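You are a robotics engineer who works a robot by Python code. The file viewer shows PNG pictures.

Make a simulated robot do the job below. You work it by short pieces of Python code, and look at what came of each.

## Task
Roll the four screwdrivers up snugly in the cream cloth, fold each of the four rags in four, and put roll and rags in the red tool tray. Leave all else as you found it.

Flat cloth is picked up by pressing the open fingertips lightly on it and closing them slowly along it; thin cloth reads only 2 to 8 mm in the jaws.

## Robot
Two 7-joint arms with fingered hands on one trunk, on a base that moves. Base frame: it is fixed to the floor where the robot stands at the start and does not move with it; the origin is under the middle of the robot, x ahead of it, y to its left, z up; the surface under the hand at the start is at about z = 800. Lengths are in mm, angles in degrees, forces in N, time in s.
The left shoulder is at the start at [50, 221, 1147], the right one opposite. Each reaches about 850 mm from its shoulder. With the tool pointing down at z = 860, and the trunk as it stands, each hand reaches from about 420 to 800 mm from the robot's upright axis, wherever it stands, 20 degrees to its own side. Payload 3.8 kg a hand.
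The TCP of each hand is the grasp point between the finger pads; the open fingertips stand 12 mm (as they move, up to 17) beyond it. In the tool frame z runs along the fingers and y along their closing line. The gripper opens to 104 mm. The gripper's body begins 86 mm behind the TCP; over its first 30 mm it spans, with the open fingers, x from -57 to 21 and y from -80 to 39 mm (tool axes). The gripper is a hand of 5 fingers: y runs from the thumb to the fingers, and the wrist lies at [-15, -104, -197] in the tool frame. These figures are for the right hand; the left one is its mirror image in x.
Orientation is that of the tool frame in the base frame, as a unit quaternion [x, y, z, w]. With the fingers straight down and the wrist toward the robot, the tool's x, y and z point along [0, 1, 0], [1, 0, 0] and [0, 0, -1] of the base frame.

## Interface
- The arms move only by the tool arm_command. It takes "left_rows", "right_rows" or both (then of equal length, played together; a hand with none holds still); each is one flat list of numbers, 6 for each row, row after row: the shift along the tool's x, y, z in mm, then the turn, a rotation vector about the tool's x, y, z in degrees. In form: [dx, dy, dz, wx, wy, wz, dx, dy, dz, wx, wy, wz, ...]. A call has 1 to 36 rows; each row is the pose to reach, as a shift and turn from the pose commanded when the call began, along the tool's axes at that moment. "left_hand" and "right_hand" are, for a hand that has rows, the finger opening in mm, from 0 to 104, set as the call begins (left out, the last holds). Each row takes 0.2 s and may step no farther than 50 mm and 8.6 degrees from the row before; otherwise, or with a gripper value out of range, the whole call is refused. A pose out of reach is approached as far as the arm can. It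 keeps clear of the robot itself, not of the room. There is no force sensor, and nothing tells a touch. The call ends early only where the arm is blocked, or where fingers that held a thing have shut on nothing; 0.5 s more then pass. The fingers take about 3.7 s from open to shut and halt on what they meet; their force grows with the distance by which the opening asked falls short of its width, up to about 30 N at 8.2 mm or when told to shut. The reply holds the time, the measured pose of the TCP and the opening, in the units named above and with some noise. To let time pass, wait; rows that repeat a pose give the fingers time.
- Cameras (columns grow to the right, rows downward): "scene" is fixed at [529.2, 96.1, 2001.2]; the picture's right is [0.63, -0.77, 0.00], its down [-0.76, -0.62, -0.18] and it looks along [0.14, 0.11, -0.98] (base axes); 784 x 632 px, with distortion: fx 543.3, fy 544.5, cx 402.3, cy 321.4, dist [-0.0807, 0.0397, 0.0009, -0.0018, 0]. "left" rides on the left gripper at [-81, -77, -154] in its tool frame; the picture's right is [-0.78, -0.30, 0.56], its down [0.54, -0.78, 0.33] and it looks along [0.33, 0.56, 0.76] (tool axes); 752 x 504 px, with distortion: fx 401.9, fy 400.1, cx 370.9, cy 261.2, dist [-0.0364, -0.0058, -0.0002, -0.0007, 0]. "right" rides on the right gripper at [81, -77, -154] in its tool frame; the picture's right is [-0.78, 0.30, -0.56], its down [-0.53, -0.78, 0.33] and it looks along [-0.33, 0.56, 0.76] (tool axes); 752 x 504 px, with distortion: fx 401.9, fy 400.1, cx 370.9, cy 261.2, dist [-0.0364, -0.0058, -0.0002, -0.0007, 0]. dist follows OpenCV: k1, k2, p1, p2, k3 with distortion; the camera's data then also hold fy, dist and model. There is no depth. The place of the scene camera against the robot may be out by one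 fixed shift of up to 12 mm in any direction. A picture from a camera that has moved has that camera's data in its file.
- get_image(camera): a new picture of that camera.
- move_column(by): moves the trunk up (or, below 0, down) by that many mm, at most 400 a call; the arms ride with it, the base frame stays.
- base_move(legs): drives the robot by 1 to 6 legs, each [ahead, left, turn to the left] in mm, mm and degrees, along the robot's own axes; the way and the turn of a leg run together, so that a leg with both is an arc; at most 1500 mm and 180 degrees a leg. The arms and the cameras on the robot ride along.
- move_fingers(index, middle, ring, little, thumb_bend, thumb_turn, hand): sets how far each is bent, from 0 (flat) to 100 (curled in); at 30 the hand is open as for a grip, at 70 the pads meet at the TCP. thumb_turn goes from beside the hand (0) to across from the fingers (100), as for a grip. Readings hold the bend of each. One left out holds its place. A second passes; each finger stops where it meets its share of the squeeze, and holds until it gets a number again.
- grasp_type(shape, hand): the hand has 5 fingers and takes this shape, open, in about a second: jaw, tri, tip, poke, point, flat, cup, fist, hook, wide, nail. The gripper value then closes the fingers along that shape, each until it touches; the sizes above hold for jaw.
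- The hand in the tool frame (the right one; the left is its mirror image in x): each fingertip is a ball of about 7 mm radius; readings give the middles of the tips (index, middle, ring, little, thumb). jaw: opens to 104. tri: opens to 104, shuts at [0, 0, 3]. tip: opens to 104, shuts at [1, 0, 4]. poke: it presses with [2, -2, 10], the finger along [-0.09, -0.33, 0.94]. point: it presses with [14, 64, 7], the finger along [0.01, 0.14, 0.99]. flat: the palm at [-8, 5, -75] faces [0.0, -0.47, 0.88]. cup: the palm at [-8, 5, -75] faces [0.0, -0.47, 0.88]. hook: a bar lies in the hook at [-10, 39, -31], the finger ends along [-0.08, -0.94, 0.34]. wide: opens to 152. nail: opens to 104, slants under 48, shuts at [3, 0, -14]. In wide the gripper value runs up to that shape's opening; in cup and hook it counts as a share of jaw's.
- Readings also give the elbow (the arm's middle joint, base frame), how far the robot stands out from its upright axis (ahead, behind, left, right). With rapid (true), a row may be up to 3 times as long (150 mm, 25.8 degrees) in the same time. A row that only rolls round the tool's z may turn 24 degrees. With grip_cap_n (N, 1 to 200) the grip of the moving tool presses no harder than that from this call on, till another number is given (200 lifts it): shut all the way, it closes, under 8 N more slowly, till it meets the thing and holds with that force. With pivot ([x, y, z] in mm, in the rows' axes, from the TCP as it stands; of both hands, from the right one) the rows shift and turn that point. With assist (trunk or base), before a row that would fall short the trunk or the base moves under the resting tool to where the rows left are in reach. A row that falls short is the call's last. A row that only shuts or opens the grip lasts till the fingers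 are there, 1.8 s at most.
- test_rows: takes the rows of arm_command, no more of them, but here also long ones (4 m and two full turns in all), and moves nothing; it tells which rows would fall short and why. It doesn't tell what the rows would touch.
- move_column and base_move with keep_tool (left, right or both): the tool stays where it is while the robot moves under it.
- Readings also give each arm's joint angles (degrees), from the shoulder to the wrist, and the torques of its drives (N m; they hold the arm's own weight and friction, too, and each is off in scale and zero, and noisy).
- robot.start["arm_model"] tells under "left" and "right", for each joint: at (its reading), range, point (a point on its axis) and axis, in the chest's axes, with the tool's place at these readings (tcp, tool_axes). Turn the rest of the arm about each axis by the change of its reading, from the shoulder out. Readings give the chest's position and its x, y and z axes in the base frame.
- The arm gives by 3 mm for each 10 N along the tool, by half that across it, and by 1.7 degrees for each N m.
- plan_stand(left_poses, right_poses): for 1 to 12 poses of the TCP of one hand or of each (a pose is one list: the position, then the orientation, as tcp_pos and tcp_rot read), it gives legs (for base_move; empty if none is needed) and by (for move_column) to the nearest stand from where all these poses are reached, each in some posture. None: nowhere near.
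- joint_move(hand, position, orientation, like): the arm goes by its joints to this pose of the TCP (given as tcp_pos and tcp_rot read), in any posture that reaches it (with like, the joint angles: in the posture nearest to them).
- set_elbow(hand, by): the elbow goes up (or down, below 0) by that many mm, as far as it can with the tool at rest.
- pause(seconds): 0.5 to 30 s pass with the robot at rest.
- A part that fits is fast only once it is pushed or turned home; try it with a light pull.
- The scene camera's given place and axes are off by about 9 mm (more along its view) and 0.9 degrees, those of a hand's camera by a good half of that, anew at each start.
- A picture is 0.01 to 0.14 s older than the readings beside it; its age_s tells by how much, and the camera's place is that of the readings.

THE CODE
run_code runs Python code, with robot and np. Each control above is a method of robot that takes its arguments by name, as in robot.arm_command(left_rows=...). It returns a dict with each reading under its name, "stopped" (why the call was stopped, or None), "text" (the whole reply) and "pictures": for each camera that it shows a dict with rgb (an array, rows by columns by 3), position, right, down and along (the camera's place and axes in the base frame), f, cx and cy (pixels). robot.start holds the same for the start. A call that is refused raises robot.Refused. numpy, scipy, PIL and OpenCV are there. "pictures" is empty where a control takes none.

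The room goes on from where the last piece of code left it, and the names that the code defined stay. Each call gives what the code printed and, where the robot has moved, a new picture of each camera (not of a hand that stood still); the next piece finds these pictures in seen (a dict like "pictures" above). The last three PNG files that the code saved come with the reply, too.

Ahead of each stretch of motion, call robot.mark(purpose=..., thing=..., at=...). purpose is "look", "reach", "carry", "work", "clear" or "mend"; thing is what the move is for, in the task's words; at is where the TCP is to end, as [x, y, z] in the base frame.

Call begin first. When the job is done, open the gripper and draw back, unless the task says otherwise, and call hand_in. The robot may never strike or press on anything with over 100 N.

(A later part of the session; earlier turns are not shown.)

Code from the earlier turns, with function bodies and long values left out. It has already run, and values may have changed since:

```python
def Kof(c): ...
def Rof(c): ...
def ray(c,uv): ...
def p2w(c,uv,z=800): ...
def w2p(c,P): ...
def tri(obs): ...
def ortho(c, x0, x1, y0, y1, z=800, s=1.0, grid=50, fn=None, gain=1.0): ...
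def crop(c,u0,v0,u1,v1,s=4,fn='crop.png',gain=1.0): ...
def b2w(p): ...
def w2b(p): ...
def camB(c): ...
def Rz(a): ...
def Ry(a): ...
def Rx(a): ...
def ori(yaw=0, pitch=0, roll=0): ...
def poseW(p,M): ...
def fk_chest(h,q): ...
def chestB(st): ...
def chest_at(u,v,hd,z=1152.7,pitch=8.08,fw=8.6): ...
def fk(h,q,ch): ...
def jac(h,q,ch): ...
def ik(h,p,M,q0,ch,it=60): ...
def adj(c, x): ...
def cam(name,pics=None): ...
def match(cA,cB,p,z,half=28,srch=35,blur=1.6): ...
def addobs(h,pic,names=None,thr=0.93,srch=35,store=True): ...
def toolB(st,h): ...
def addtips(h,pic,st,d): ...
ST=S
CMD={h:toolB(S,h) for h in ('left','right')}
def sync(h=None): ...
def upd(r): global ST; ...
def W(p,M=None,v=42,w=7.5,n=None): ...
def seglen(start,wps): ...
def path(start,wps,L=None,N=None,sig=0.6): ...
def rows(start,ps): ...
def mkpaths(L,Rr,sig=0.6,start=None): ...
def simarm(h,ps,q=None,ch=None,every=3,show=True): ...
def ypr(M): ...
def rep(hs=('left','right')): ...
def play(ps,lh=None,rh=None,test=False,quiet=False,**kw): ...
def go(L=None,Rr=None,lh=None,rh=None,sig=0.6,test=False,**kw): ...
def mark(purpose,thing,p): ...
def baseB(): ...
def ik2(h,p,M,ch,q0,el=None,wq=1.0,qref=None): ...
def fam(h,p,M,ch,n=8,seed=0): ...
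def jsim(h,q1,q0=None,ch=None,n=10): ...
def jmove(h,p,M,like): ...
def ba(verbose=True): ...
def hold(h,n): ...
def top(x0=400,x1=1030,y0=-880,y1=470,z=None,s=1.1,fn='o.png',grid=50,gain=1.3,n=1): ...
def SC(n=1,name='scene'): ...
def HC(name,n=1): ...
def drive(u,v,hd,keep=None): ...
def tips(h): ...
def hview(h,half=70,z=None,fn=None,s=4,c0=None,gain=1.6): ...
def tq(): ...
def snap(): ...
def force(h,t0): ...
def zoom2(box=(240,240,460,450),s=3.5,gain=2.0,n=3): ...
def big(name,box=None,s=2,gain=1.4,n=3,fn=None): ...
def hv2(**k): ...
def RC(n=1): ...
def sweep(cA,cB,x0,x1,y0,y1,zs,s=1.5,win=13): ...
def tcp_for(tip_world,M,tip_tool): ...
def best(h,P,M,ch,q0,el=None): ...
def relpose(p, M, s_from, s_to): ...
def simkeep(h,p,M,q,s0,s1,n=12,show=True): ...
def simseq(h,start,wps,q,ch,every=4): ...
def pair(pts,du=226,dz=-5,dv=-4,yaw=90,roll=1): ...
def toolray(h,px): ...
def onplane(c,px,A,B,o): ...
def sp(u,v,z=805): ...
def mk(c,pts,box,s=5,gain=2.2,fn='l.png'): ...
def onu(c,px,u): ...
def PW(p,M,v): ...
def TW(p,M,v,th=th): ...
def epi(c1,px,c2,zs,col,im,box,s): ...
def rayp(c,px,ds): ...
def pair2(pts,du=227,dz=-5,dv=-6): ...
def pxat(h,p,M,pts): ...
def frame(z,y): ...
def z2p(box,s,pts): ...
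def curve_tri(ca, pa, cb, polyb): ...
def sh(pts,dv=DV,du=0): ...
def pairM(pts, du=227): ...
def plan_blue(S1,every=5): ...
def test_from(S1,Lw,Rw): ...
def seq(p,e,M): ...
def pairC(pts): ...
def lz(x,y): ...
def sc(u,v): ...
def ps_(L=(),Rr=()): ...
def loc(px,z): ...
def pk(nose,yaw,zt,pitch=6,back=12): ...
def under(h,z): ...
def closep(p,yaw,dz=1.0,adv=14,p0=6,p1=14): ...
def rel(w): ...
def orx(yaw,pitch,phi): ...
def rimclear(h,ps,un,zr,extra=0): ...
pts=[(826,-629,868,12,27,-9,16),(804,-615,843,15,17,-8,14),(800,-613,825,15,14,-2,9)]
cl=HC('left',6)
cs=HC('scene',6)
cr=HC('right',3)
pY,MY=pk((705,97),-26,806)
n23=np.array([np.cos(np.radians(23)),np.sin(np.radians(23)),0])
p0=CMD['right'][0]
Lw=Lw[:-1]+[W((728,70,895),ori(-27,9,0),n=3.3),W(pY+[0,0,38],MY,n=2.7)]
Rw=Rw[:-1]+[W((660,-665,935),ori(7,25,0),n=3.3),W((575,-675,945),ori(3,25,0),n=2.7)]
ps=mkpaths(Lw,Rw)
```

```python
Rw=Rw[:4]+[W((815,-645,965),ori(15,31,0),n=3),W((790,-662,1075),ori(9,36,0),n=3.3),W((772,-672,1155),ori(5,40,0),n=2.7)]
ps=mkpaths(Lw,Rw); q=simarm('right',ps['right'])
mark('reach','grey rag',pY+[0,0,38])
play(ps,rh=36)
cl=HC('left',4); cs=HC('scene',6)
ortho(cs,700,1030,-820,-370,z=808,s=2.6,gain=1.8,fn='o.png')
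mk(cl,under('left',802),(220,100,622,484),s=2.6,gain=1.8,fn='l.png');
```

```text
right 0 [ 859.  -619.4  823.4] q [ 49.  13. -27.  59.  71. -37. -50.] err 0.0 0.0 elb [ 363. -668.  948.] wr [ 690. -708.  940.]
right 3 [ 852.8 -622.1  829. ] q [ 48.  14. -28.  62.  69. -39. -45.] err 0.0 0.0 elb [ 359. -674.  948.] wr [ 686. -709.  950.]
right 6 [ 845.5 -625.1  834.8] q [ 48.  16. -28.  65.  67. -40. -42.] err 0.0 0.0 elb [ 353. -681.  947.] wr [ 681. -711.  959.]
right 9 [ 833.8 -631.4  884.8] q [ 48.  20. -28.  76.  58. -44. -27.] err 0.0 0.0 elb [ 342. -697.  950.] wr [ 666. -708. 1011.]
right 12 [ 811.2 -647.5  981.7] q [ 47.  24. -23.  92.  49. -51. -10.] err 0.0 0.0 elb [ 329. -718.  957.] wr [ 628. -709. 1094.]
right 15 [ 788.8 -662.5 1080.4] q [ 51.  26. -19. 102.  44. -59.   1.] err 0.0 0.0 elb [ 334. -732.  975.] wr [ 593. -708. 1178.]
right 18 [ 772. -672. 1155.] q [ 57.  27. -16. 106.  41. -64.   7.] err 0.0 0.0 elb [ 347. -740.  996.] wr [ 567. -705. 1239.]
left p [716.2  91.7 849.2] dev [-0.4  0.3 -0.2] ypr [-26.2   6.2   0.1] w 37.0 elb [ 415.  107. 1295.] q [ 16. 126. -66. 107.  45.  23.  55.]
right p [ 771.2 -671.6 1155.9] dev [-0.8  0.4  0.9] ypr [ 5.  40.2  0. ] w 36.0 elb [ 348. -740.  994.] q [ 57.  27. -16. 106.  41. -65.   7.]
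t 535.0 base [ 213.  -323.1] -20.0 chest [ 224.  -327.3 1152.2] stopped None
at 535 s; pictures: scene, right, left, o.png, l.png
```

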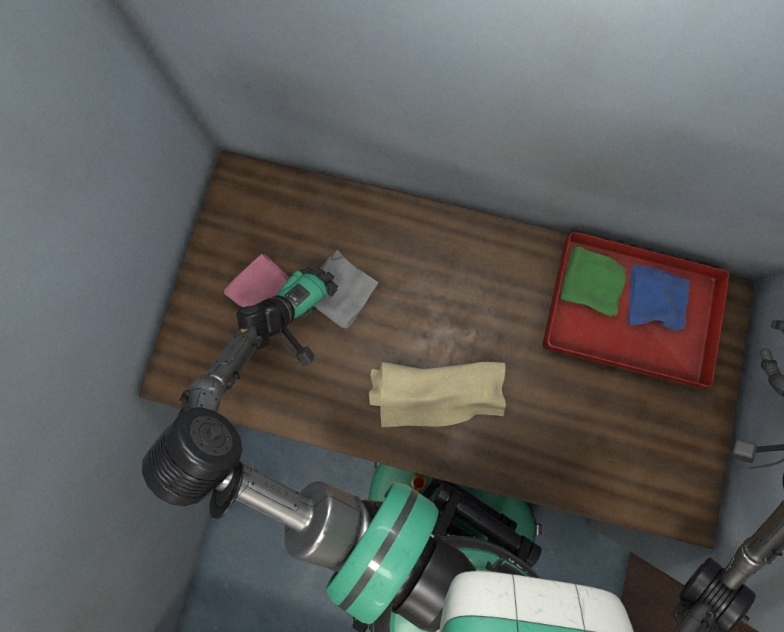

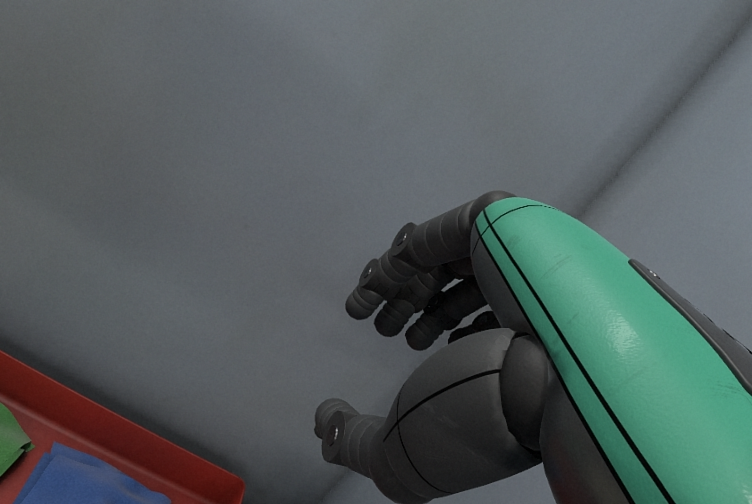

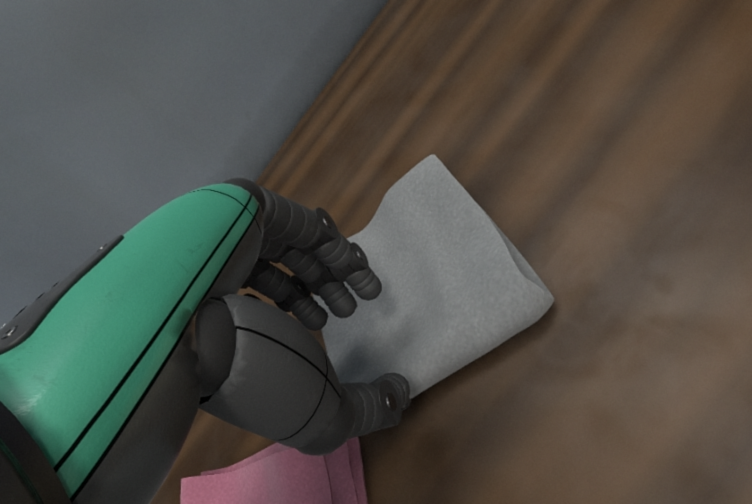

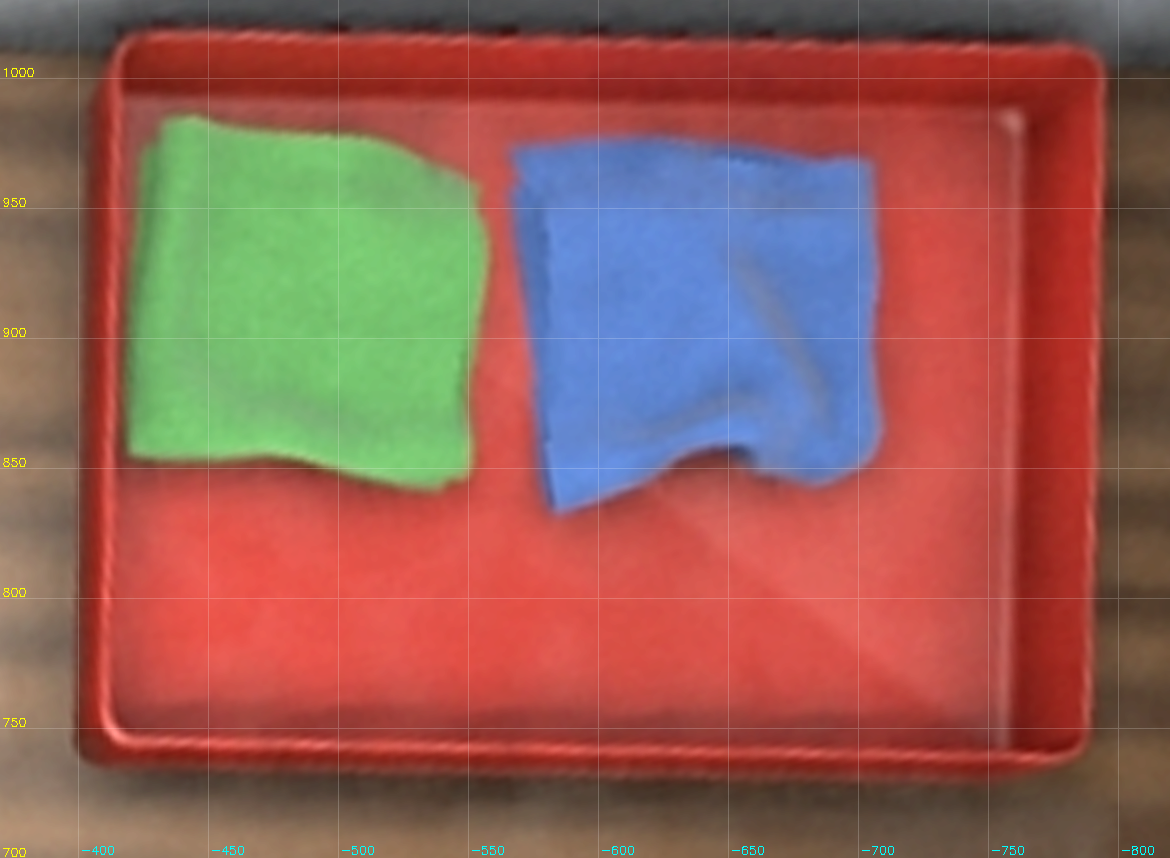

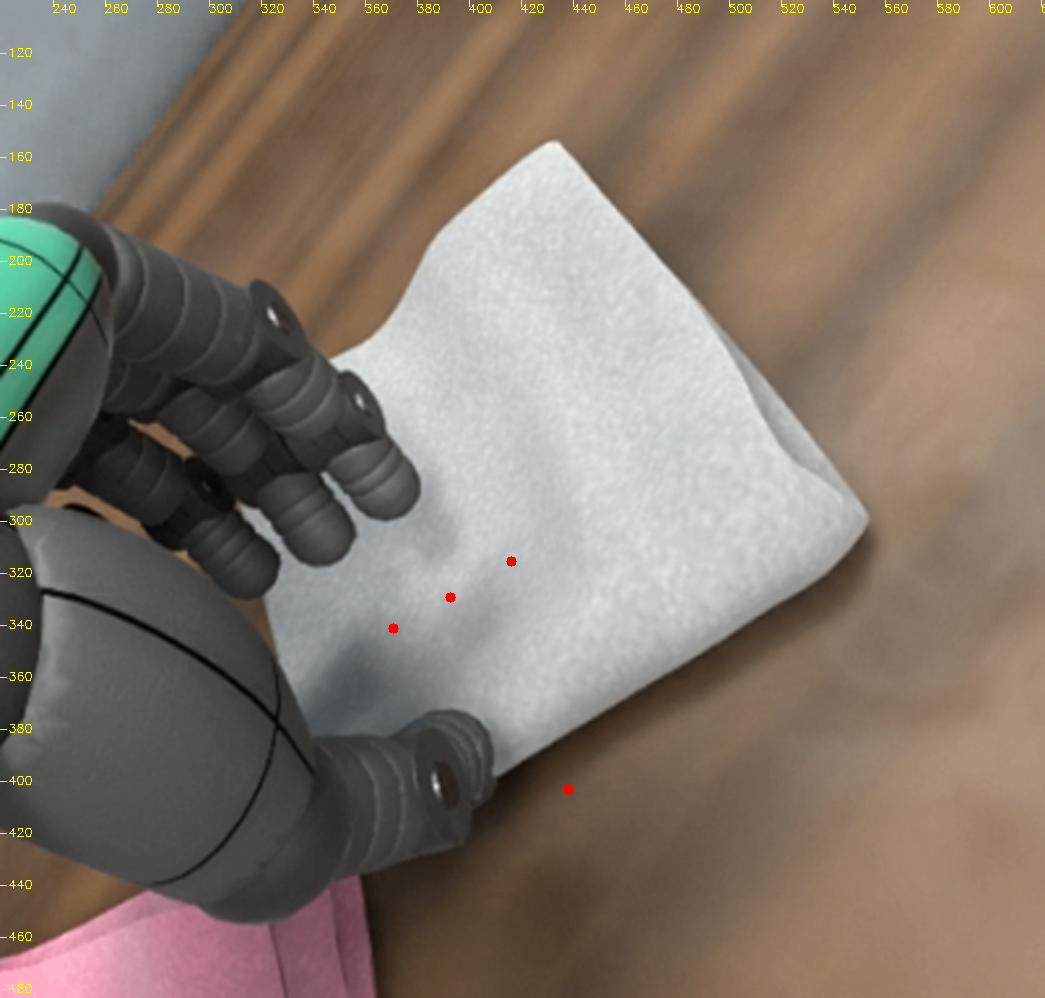

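```python
P=p2w(cl,np.array([(538,320),(410,398),(553,299),(433,154)],float),809); print(P)
d=P[1]-P[0]; yaw=np.degrees(np.arctan2(-d[0],d[1])); print(yaw)
nose=P[0]+d*((96-P[0][1])/d[1]); print(nose)
yY=round(yaw); pY,MY=pk(nose[:2],yY,805.5)
t0=snap(); mark('reach','grey rag',pY)
go([W(pY+[0,0,12],MY,v=18),W(pY,MY,v=7)])
print(force('left',t0),tips('left'))
```

```text
[[675.4  41.1 809. ]
 [704.1 109.7 809. ]
 [675.6  29.2 809. ]
 [799.  -16.9 809. ]]
-22.703379147366835
[698.4  96.  809. ]
left p [709.8  90.9 814.2] dev [-0.5 -0.   3.3] ypr [-23.1   6.1   0.1] w 37.5 elb [ 408.  126. 1264.] q [ 22. 119. -72. 107.  49.  17.  49.]
t 536.2 base [ 213.  -323.1] -20.0 chest [ 222.9 -328.2 1152.3] stopped None
[-2.3  1.4  8.3] [[731.   75.7 812.8]
 [737.8  91.3 812.8]
 [745.  106.1 816.1]
 [751.8 120.  829.9]
 [686.6 100.8 809.1]]
at 536 s; pictures: scene, left
```

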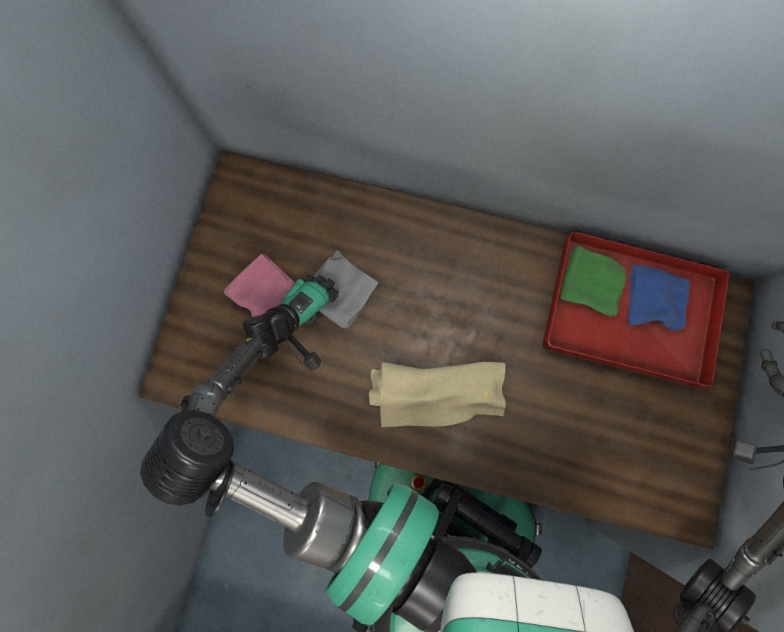

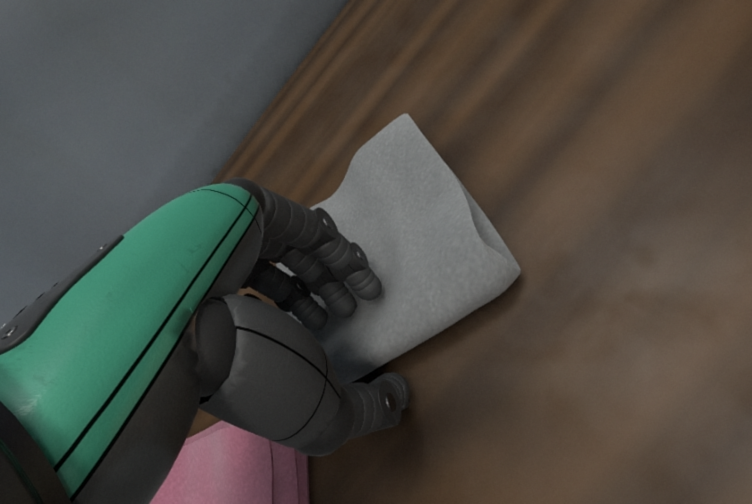

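```python
go(closep(pY,yY,1.8),lh=0,sig=0.3,grip_cap_n=20)
print(force('left',t0)); big('left',box=(220,100,580,480),s=2.6,gain=1.7,fn='l.png')
pl,Ml=CMD['left']; nY=np.array([np.cos(np.radians(yY)),np.sin(np.radians(yY)),0])
Lw=[W(pl+6*nY+[0,0,30],ori(-23,17,0),v=18),W(pl+38*nY+[0,0,100],ori(-24,24,0),v=28),W((800,10,975),ori(-26,33,0),v=34),W((860,-200,990),ori(-22,45,0),v=44),W((915,-420,990),ori(-10,52,0),v=40),W((935,-476,975),ori(-6,54,0),v=24)]
ps=mkpaths(Lw,None); simarm('left',ps['left']); play(ps,test=True)
```

```text
left p [722.5  84.6 815.5] dev [-0.6 -0.9  4. ] ypr [-22.8  13.9  -0. ] w 0.0 elb [ 389.  140. 1240.] q [ 36. 116. -82. 106.  56.  20.  37.]
t 538.5 base [ 213.1 -323.2] -20.0 chest [ 223.3 -328.2 1152.2] stopped None
[-3.5  3.2 10.6]
left 0 [725.   84.7 821.3] q [ 36. 117. -82. 106.  56.  20.  36.] err 0.0 0.0 elb [ 385.  139. 1242.] wr [591. 158. 985.]
left 3 [747.1  75.2 885.3] q [ 37. 123. -78. 109.  56.  24.  41.] err 0.0 0.0 elb [ 369.  132. 1266.] wr [ 598.  157. 1031.]
left 6 [785.9  30.1 953.4] q [ 42. 124. -72. 113.  58.  21.  40.] err 0.0 0.0 elb [ 357.  133. 1268.] wr [ 621.  125. 1072.]
left 9 [823.7 -73.1 980.9] q [ 114.  115. -115.  122.   55.  -11.   25.] err 0.0 0.0 elb [ 345.  157. 1109.] wr [ 645.   24. 1073.]
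left 12 [ 858.6 -196.1  989.2] q [ 132.   92. -140.  124.  -14.  -31.  100.] err 0.0 0.0 elb [ 452.  135. 1132.] wr [ 667. -103. 1056.]
left 15 [ 887.7 -310.7  990. ] q [ 123.   57. -137.  117.  -12.  -60.  121.] err 0.0 0.0 elb [ 573.   30. 1201.] wr [ 683. -237. 1042.]
left 18 [ 915.6 -419.4  988.3] q [ 113.   32. -128.   99.   -1.  -72.  123.] err 0.1 0.0 elb [ 622.  -94. 1194.] wr [ 702. -367. 1027.]
left 21 [ 935. -476.  975.] q [ 106.   18. -125.   82.    3.  -75.  122.] err 0.0 0.0 elb [ 627. -166. 1168.] wr [ 717. -438. 1006.]
22 rows: every row is in reach
left fingertips at the last pose, as now bent (base frame): [[1056.0, -35.0, 978.0], [1049.0, -19.0, 975.0], [1039.0, -6.0, 976.0], [1026.0, 5.0, 985.0], [1045.0, -33.0, 965.0]]
at 539 s; pictures: scene, left, l.png
```

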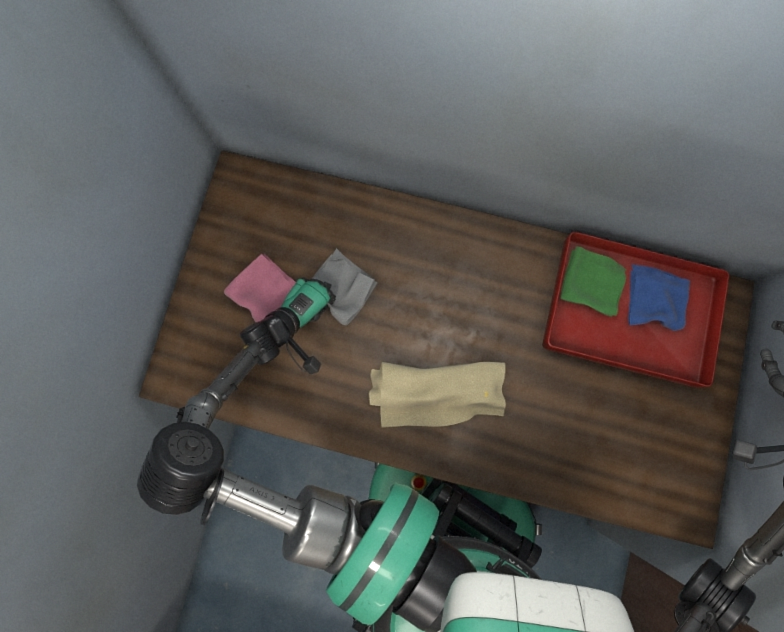

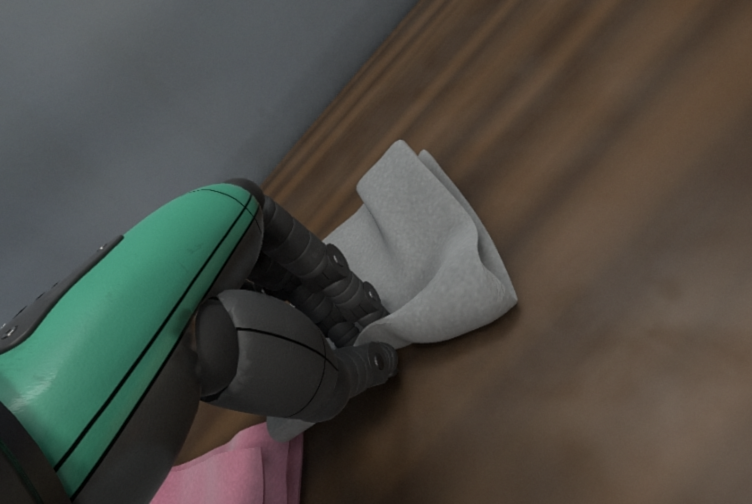

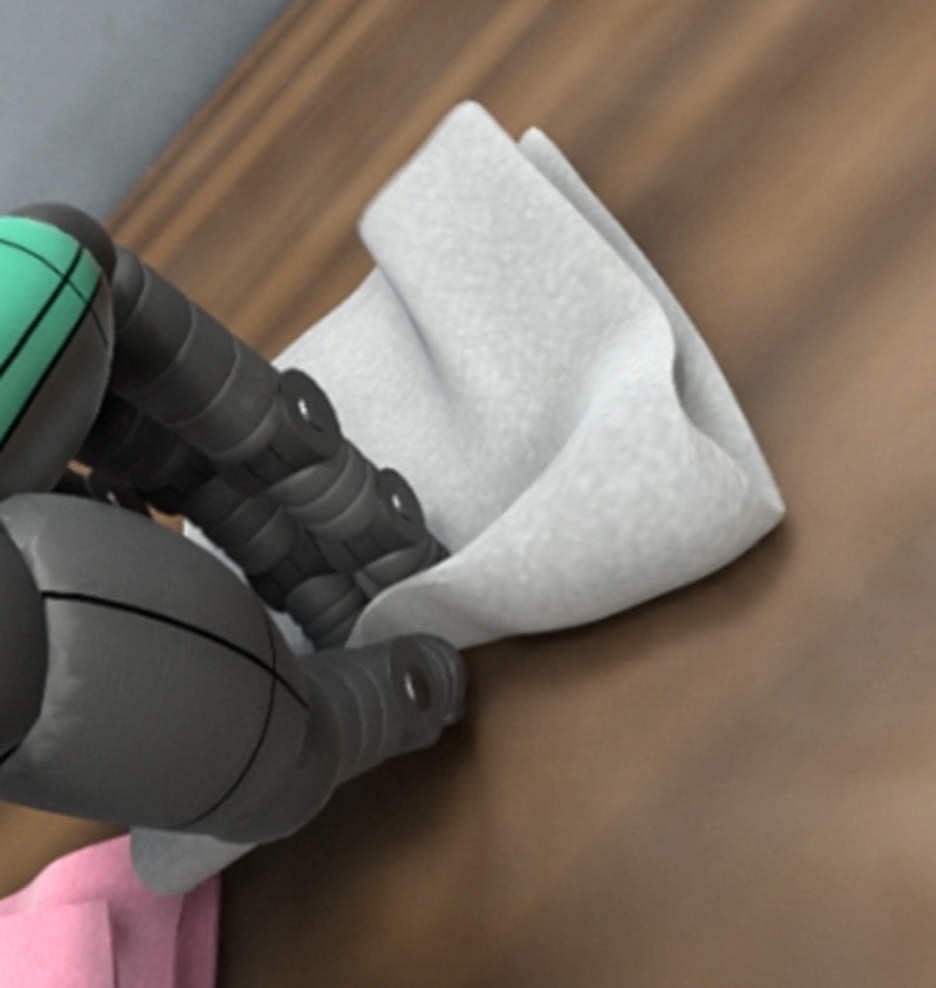

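```python
Lw=[W(pl+6*nY+[0,0,30],ori(-23,15,0),v=18),W(pl+42*nY+[0,0,100],ori(-25,16,0),v=28),W((820,10,975),ori(-30,18,0),v=34),W((868,-180,985),ori(-30,24,0),v=44),W((915,-400,988),ori(-16,42,0),v=42),W((935,-476,975),ori(-6,54,0),v=24)]
ps=mkpaths(Lw,None); simarm('left',ps['left'],every=2); play(ps,test=True)
```

```text
left 0 [725.   84.7 821.4] q [ 35. 117. -81. 106.  56.  20.  38.] err 0.1 0.0 elb [ 387.  139. 1243.] wr [593. 157. 987.]
left 2 [737.9  79.2 860.8] q [ 31. 122. -74. 108.  52.  21.  45.] err 0.0 0.0 elb [ 385.  129. 1269.] wr [ 604.  154. 1024.]
left 4 [762.4  66.6 908.9] q [ 24. 127. -64. 108.  48.  23.  55.] err 0.0 0.0 elb [ 394.  111. 1298.] wr [ 629.  146. 1070.]
left 6 [797.8  32.4 950.7] q [ 16. 130. -52. 107.  46.  23.  64.] err 0.0 0.0 elb [ 412.   93. 1317.] wr [ 665.  120. 1108.]
left 8 [828.5 -24.8 976.4] q [ 12. 130. -41. 108.  46.  18.  68.] err 0.1 0.0 elb [ 427.   84. 1321.] wr [ 694.   70. 1129.]
left 10 [ 849.9 -108.3  981.2] q [  9. 122. -26. 112.  48.   2.  65.] err 0.0 0.0 elb [ 446.   98. 1290.] wr [ 710.  -10. 1126.]
left 12 [ 870.3 -191.7  985. ] q [-10. 107.   4. 114.  42. -17.  64.] err 0.1 0.0 elb [ 482.  109. 1222.] wr [ 721.  -93. 1119.]
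left 14 [ 887.9 -272.9  986.3] q [-44. 114.  38. 114.  15. -33.  94.] err 0.0 0.0 elb [ 537.   70. 1211.] wr [ 718. -182. 1100.]
left 16 [ 905.1 -353.9  987.3] q [-57. 130.  49. 108.   7. -49. 111.] err 0.0 0.0 elb [ 590.   -3. 1214.] wr [ 717. -274. 1078.]
left 18 [ 920.1 -419.2  984.6] q [-62. 138.  52. 104.   3. -55. 117.] err 23.1 5.0 elb [ 608.  -44. 1210.] wr [ 716. -319. 1066.]
left 19 [ 926.1 -442.1  980.8] q [-62. 138.  52. 104.   1. -55. 119.] err 44.4 9.6 elb [ 608.  -44. 1210.] wr [ 716. -319. 1066.]
left 20 [ 931.6 -463.2  977.2] q [-62. 138.  52. 104.  -1. -55. 121.] err 64.3 13.9 elb [ 608.  -44. 1210.] wr [ 715. -319. 1066.]
left 21 [ 935. -476.  975.] q [-62. 138.  52. 104.  -2. -55. 121.] err 76.5 16.5 elb [ 608.  -44. 1210.] wr [ 715. -320. 1066.]
22 rows: left hand would fall short: row 20, 21, 22 (row 20: joint 1, 2 at its end (1 is at the shoulder); short by 18.0 mm and 3.0 degrees; another posture of the arm reaches the last pose; with assist the robot looks for a place from which the rows are in reach)
left fingertips at the last pose, as now bent (base frame): [[1056.0, -35.0, 978.0], [1049.0, -19.0, 975.0], [1039.0, -6.0, 976.0], [1026.0, 5.0, 985.0], [1045.0, -33.0, 965.0]]
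at 539 s; pictures: scene
```

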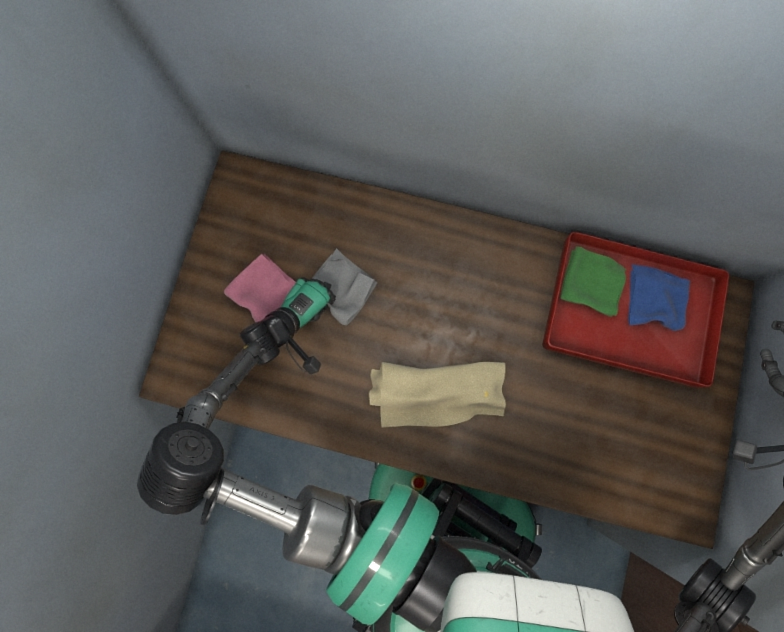

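```python
def carryY(a):
    A=[((38,100),(-24,24)),((800,10,975),(-26,33)),((860,-200,990),(-22,45)),((915,-420,990),(-10,52))]
    B=[((42,100),(-25,16)),((820,10,975),(-30,18)),((868,-180,985),(-30,24)),((915,-400,988),(-16,42))]
    f=lambda i,j: np.array(A[i][j],float)*(1-a)+np.array(B[i][j],float)*a
    return [W(pl+6*nY+[0,0,30],ori(-23,17-2*a,0),v=18),W(pl+f(0,0)[0]*nY+[0,0,100],ori(*f(0,1),0),v=28),W(f(1,0),ori(*f(1,1),0),v=34),W(f(2,0),ori(*f(2,1),0),v=44),W(f(3,0),ori(*f(3,1),0),v=40),W((935,-476,975),ori(-6,54,0),v=24)]
for a in (0.2,0.3,0.4,0.5,0.6,0.7,0.8):
    ps=mkpaths(carryY(a),None); q=np.array(ST['left_joint angles']); Q=[]
    for p,M in ps['left']:
        q,ep,er,pts=ik('left',p,M,q,chestB(ST)); Q.append(q)
    print(a,q.round(),round(ep,1),pts[3].round(),'max step',np.abs(np.diff(Q,axis=0)).max(0).round())
```

```text
0.2 [ 106.   18. -125.   82.    3.  -75.  122.] 0.0 [ 627. -166. 1168.] max step [42. 12. 29.  7. 23. 17. 23.]
0.3 [  99.   22. -114.   82.   -4.  -75.  115.] 0.0 [ 628. -149. 1137.] max step [31.  9. 20.  6. 21. 15. 18.]
0.4 [ 88.  25. -99.  82. -13. -73. 106.] 0.0 [ 624. -134. 1093.] max step [24.  9. 19.  6. 17. 13. 16.]
0.5 [ 76.  25. -83.  82. -22. -70.  96.] 0.0 [ 611. -129. 1046.] max step [20.  9. 14.  6. 14. 12. 12.]
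0.6 [ 65.  23. -67.  82. -31. -66.  87.] 0.0 [ 591. -134. 1003.] max step [14. 10.  6.  6. 11. 11.  8.]
0.7 [ 55.  17. -52.  82. -39. -60.  78.] 0.0 [ 565. -149.  965.] max step [ 6. 11.  5.  6.  9. 11.  4.]
0.8 [ 47.   9. -39.  82. -47. -54.  69.] 0.0 [ 534. -174.  934.] max step [ 7. 18. 10.  6. 12. 15. 11.]
at 539 s; pictures: none, as the robot has not moved
```

```python
Lw=carryY(0.6); Lw[3]['p'][2]+=6; Lw[4]['p'][2]+=12; Lw[5]=W((935,-478,972),ori(-6,54,0),v=24)
ps=mkpaths(Lw,None); simarm('left',ps['left'],every=7); play(ps,test=True)
mark('carry','grey rag',Lw[-1]['p'])
play(ps)
cl=HC('left',4); cs=HC('scene',6); cr=HC('right',4)
mk(cs,[],(545,215,665,335),s=8,gain=1.8,fn='s.png'); big('left',s=1.5,gain=2.2,fn='l.png'); big('right',box=(0,200,400,504),s=2.5,gain=2.2,fn='r.png')
```

```text
left 0 [724.9  84.7 821.1] q [ 36. 117. -82. 106.  56.  20.  37.] err 0.0 0.0 elb [ 386.  139. 1242.] wr [592. 157. 986.]
left 7 [806.3  13.3 966.9] q [ 25. 127. -55. 110.  50.  20.  57.] err 0.0 0.0 elb [ 393.  110. 1300.] wr [ 659.  108. 1106.]
left 14 [ 880.2 -255.5  995.4] q [ 59.  77. -57. 118.  16. -39.  70.] err 0.0 0.0 elb [ 506.  101. 1103.] wr [ 700. -164. 1092.]
left 21 [ 931.7 -466.3  976.8] q [ 63.  25. -65.  86. -29. -65.  84.] err 0.0 0.0 elb [ 589. -120.  999.] wr [ 715. -424. 1013.]
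left 22 [ 935. -478.  972.] q [ 63.  22. -65.  81. -32. -65.  86.] err 0.0 0.0 elb [ 588. -137.  997.] wr [ 717. -440. 1003.]
23 rows: every row is in reach
left fingertips at the last pose, as now bent (base frame): [[1057.0, -37.0, 975.0], [1050.0, -20.0, 972.0], [1040.0, -8.0, 973.0], [1027.0, 4.0, 982.0], [1046.0, -34.0, 962.0]]
left p [ 934.4 -478.2  973.2] dev [-0.6 -0.2  1.2] ypr [-6.2 54.2  0.1] w 0.0 elb [ 588. -137.  997.] q [ 63.  22. -65.  82. -33. -65.  86.]
t 543.9 base [ 213.  -323.1] -20.0 chest [ 224.  -327.4 1153. ] stopped None
at 545 s; pictures: scene, left, s.png, l.png, r.png
```

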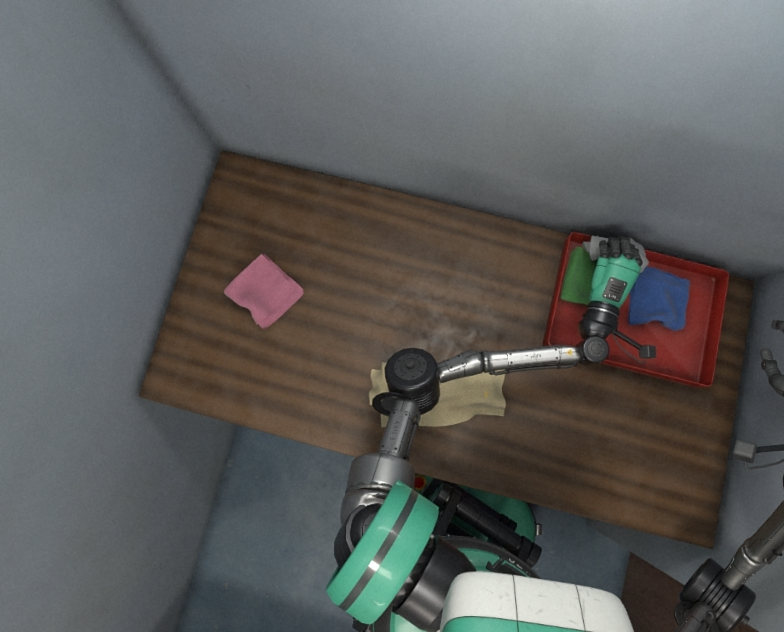

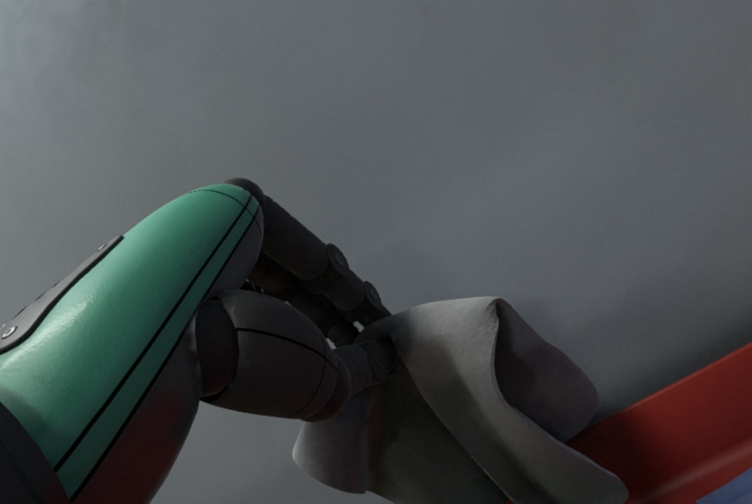

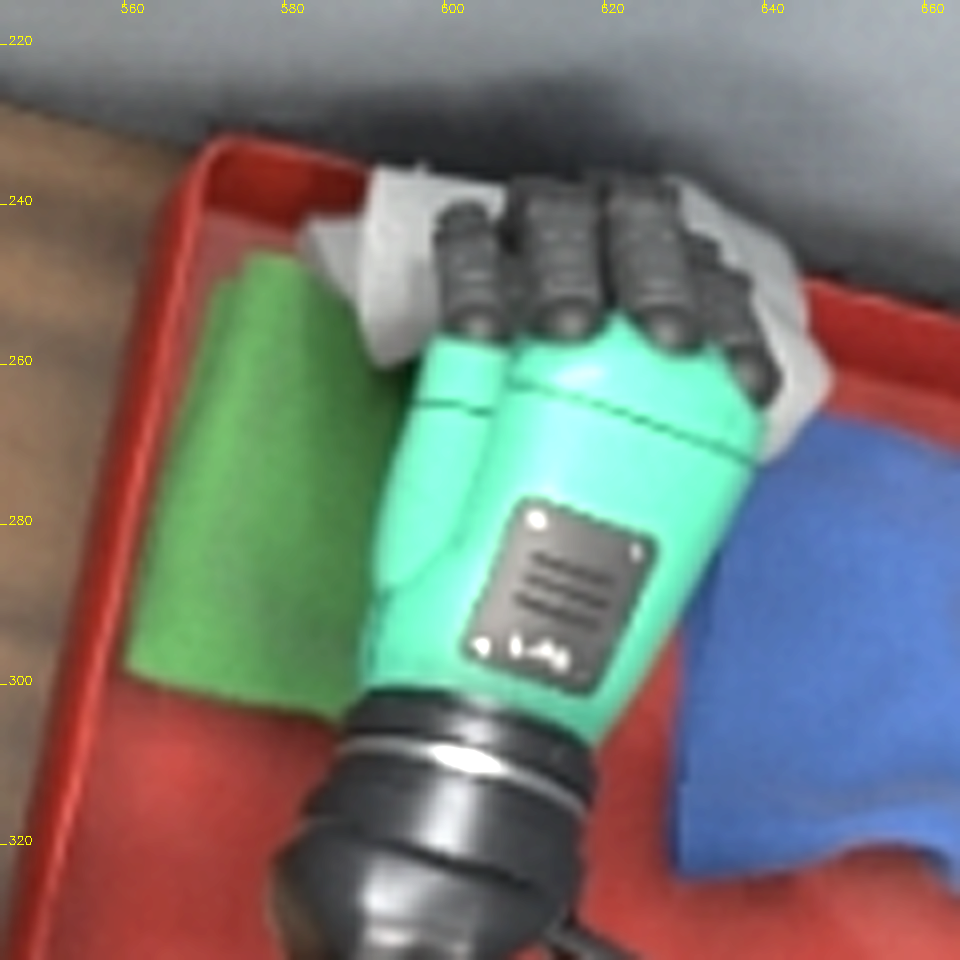

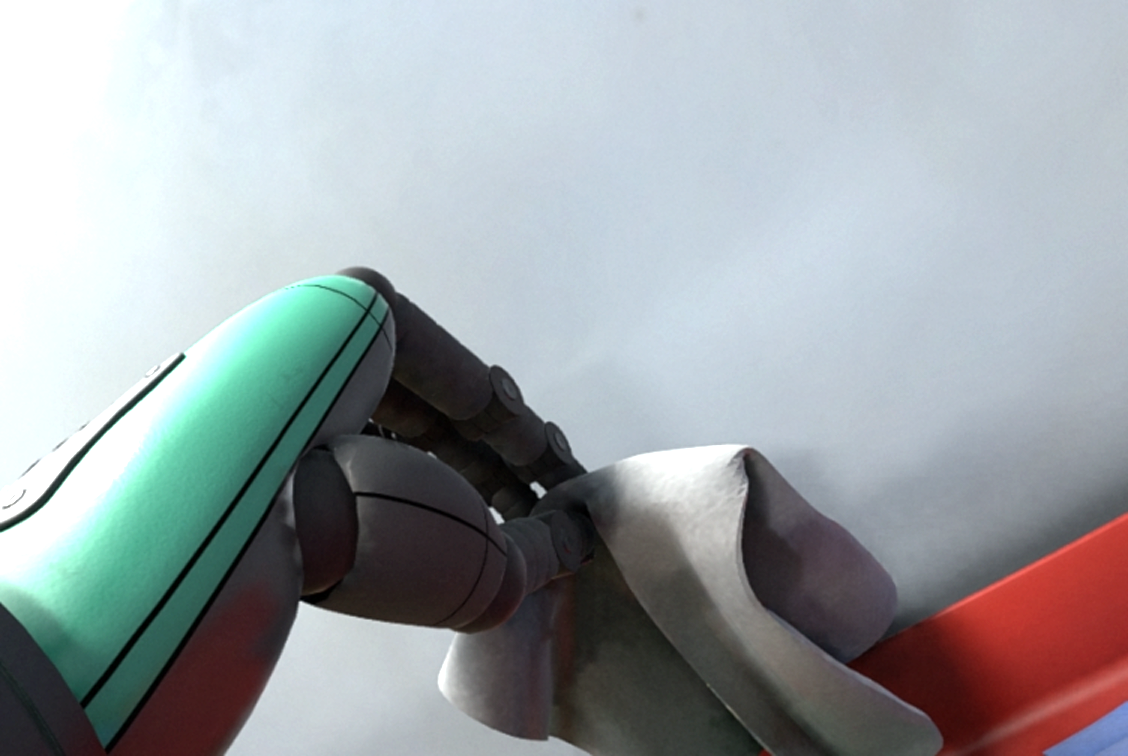

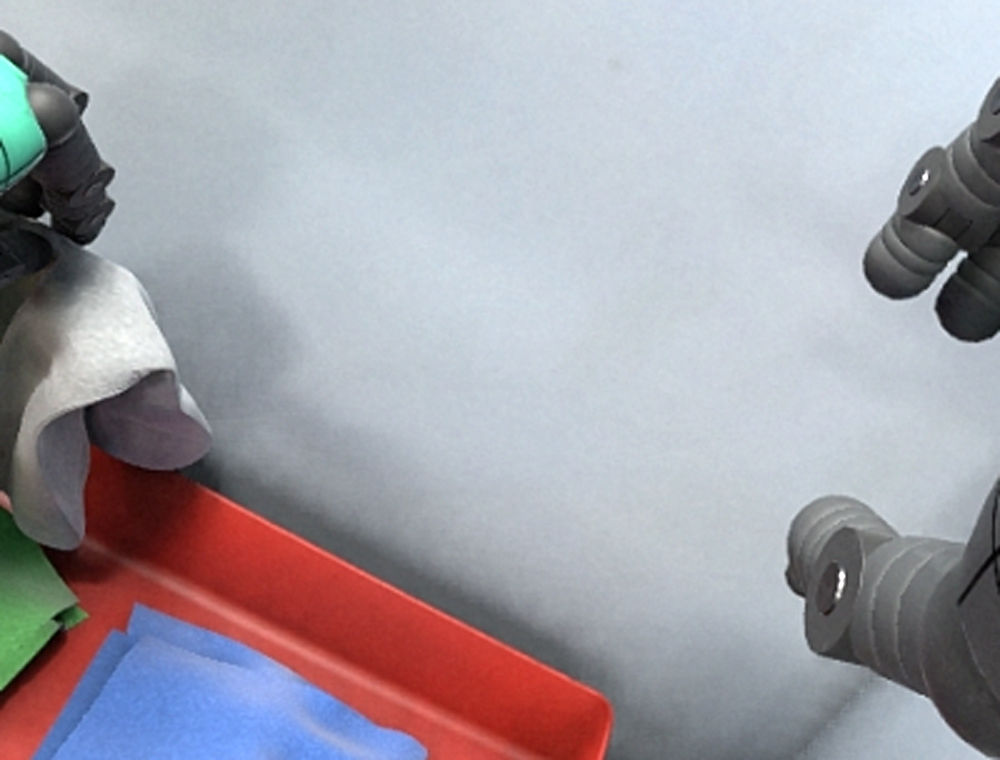

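```python
for nm,a,b_ in [('low R',(626,497),(29,418)),('top R',(596,412),(82,378)),('fold R',(498,300),(65,348))]:
    print(nm,tri([(cl,np.array(a,float)),(cr,np.array(b_,float))]))
for z in (850,870,900,950): print(z,p2w(cs,np.array([(582,242),(590,236),(592,260),(647,262),(628,237)],float),z).round().tolist())
```

```text
low R (array([ 919.5, -533.8,  862.4]), [array([5.6, 1.2]), array([-0.8, -2.1])])
top R (array([ 993.4, -542.3,  855.8]), [array([0.9, 0.1]), array([-0.2, -0.4])])
fold R (array([ 901. , -535.6,  965. ]), [array([ 2.4, -0.6]), array([-0.8, -0.8])])
850 [[980.0, -435.0, 850.0], [998.0, -450.0, 850.0], [944.0, -463.0, 850.0], [970.0, -585.0, 850.0], [1017.0, -534.0, 850.0]]
870 [[972.0, -429.0, 870.0], [990.0, -444.0, 870.0], [937.0, -458.0, 870.0], [962.0, -577.0, 870.0], [1008.0, -527.0, 870.0]]
900 [[960.0, -422.0, 900.0], [977.0, -436.0, 900.0], [926.0, -449.0, 900.0], [950.0, -565.0, 900.0], [995.0, -517.0, 900.0]]
950 [[939.0, -409.0, 950.0], [956.0, -423.0, 950.0], [907.0, -435.0, 950.0], [930.0, -546.0, 950.0], [973.0, -500.0, 950.0]]
at 545 s; pictures: none, as the robot has not moved
```

```python
pts=[(975,-477,950,-5,54,18),(977,-477,928,-5,54,12),(932,-476,909,-4,48,20),(888,-476,874,-3,38,20),(864,-476,842,-3,30,14)]
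Lw=[W((u,v,z),ori(y,p,0),v=s) for u,v,z,y,p,s in pts]
ps=mkpaths(Lw,None); simarm('left',ps['left'],every=4); print(rimclear('left',ps['left'],731,855))
mark('carry','grey rag',Lw[-1]['p'])
play(ps)
top(700,1030,-820,-370,z=815,s=2.6,gain=1.8,n=4); big('left',s=1.6,gain=2.0,fn='l.png'); big('right',box=(0,300,300,504),s=3.5,gain=2.2,fn='r.png')
```

```text
left 0 [ 943.6 -477.8  967.3] q [ 64.  21. -65.  79. -33. -64.  87.] err 0.0 0.0 elb [ 588. -141.  998.] wr [ 725. -441.  999.]
left 4 [ 973.  -476.9  929.5] q [ 64.  17. -66.  66. -37. -59.  94.] err 0.1 0.0 elb [ 586. -162.  996.] wr [ 754. -443.  963.]
left 8 [ 911.  -476.   892.2] q [ 58.  19. -65.  79. -27. -68.  85.] err 0.0 0.0 elb [ 574. -145.  976.] wr [ 701. -448.  964.]
left 12 [ 868.6 -476.   848.1] q [ 55.  19. -63.  84. -18. -73.  80.] err 0.0 0.0 elb [ 564. -142.  963.] wr [ 677. -451.  962.]
left 13 [ 864. -476.  842.] q [ 55.  19. -63.  84. -16. -74.  79.] err 0.1 0.0 elb [ 563. -142.  961.] wr [ 676. -451.  961.]
[96. 88. 81. 72. 63. 59. 60. 61. 62. 56. 51. 45. 38. 33.]
left p [ 863.6 -476.1  842.5] dev [-0.4 -0.1  0.5] ypr [-3.2 30.   0.1] w 0.0 elb [ 562. -141.  962.] q [ 54.  19. -63.  84. -16. -74.  79.]
t 547.8 base [ 213.  -323.1] -20.0 chest [ 223.8 -327.4 1153.8] stopped None
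at 548 s; pictures: scene, left, o.png, l.png, r.png
```

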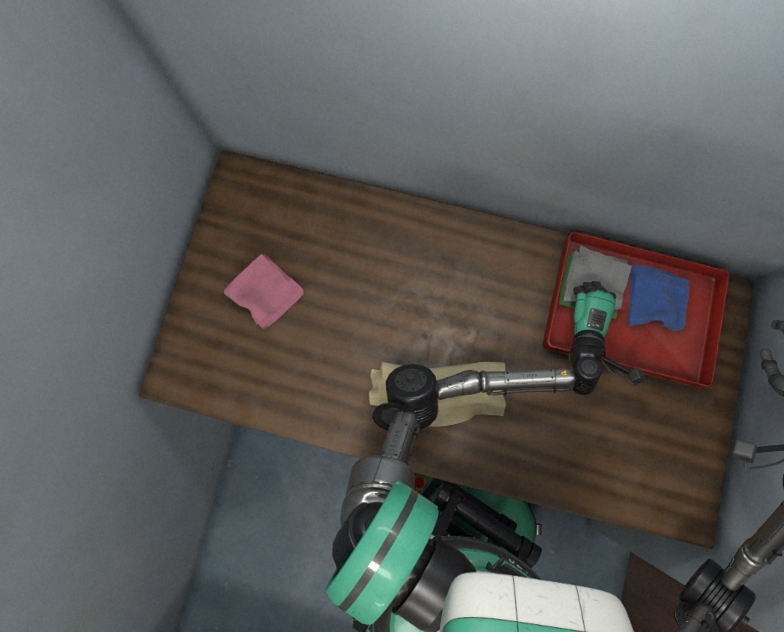

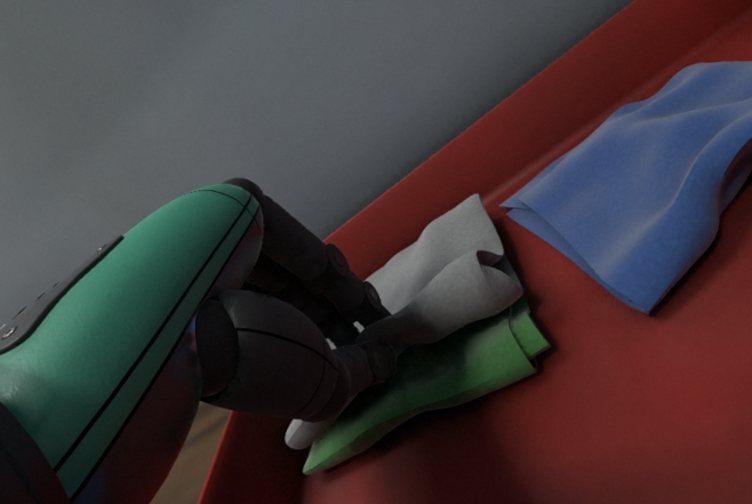

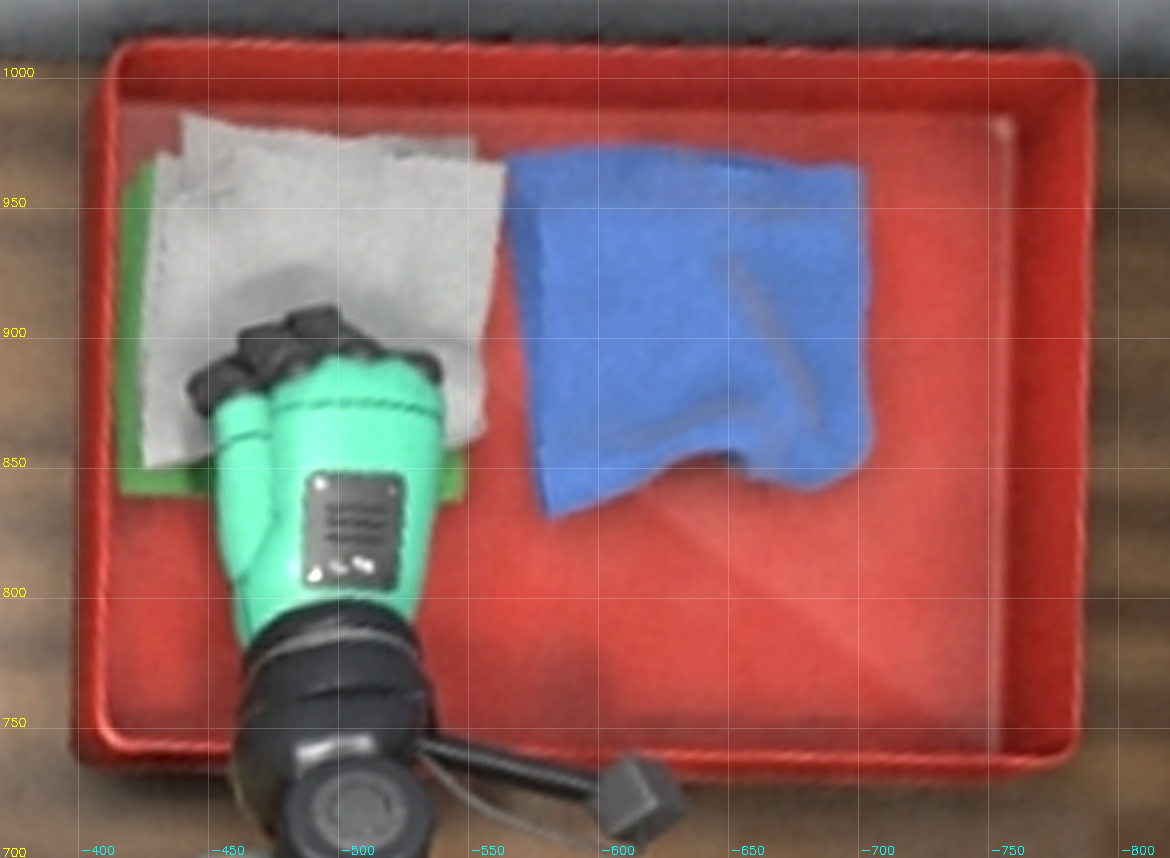

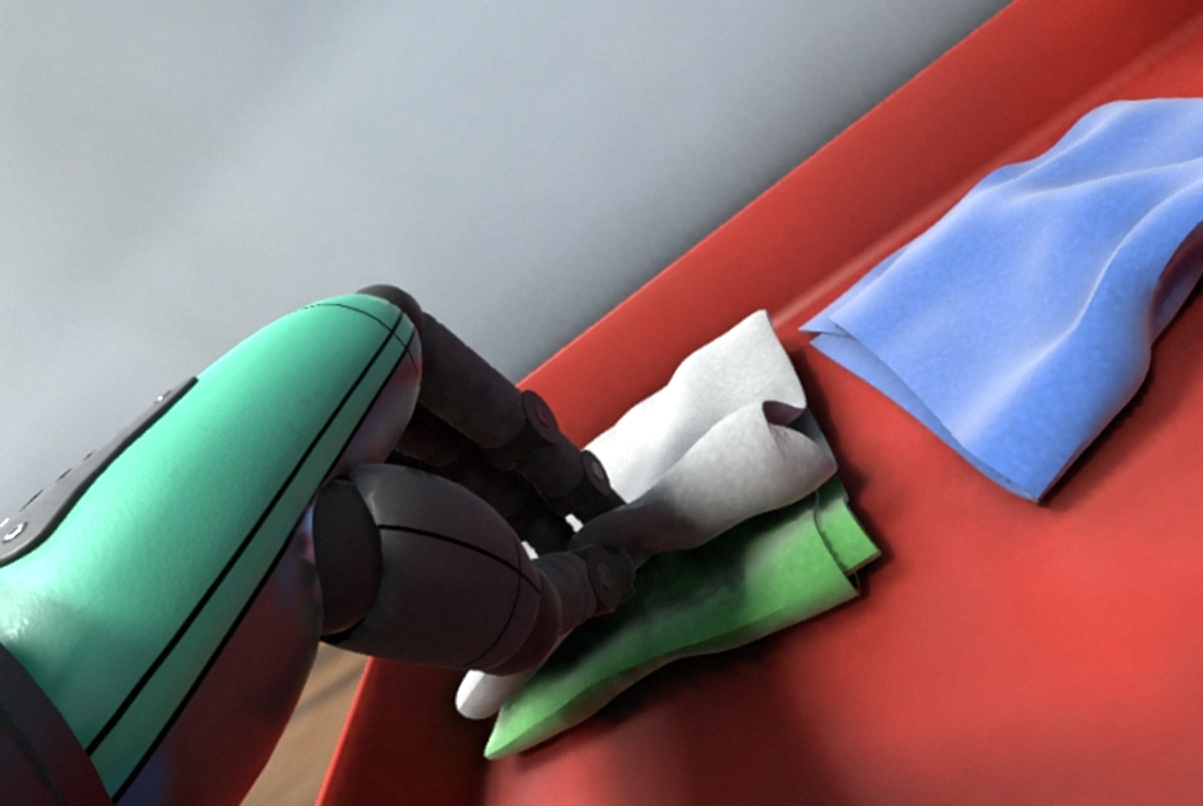

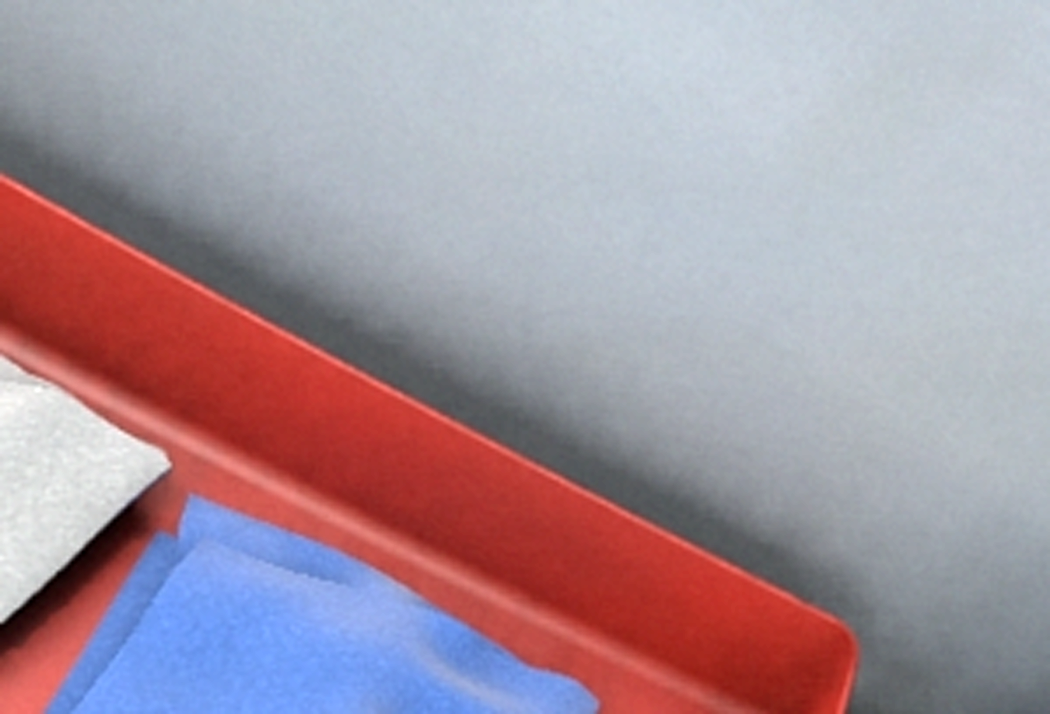

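```python
top(600,840,110,360,z=808,s=4,gain=1.5,n=8);
```

```text
at 548 s; pictures: o.png
```

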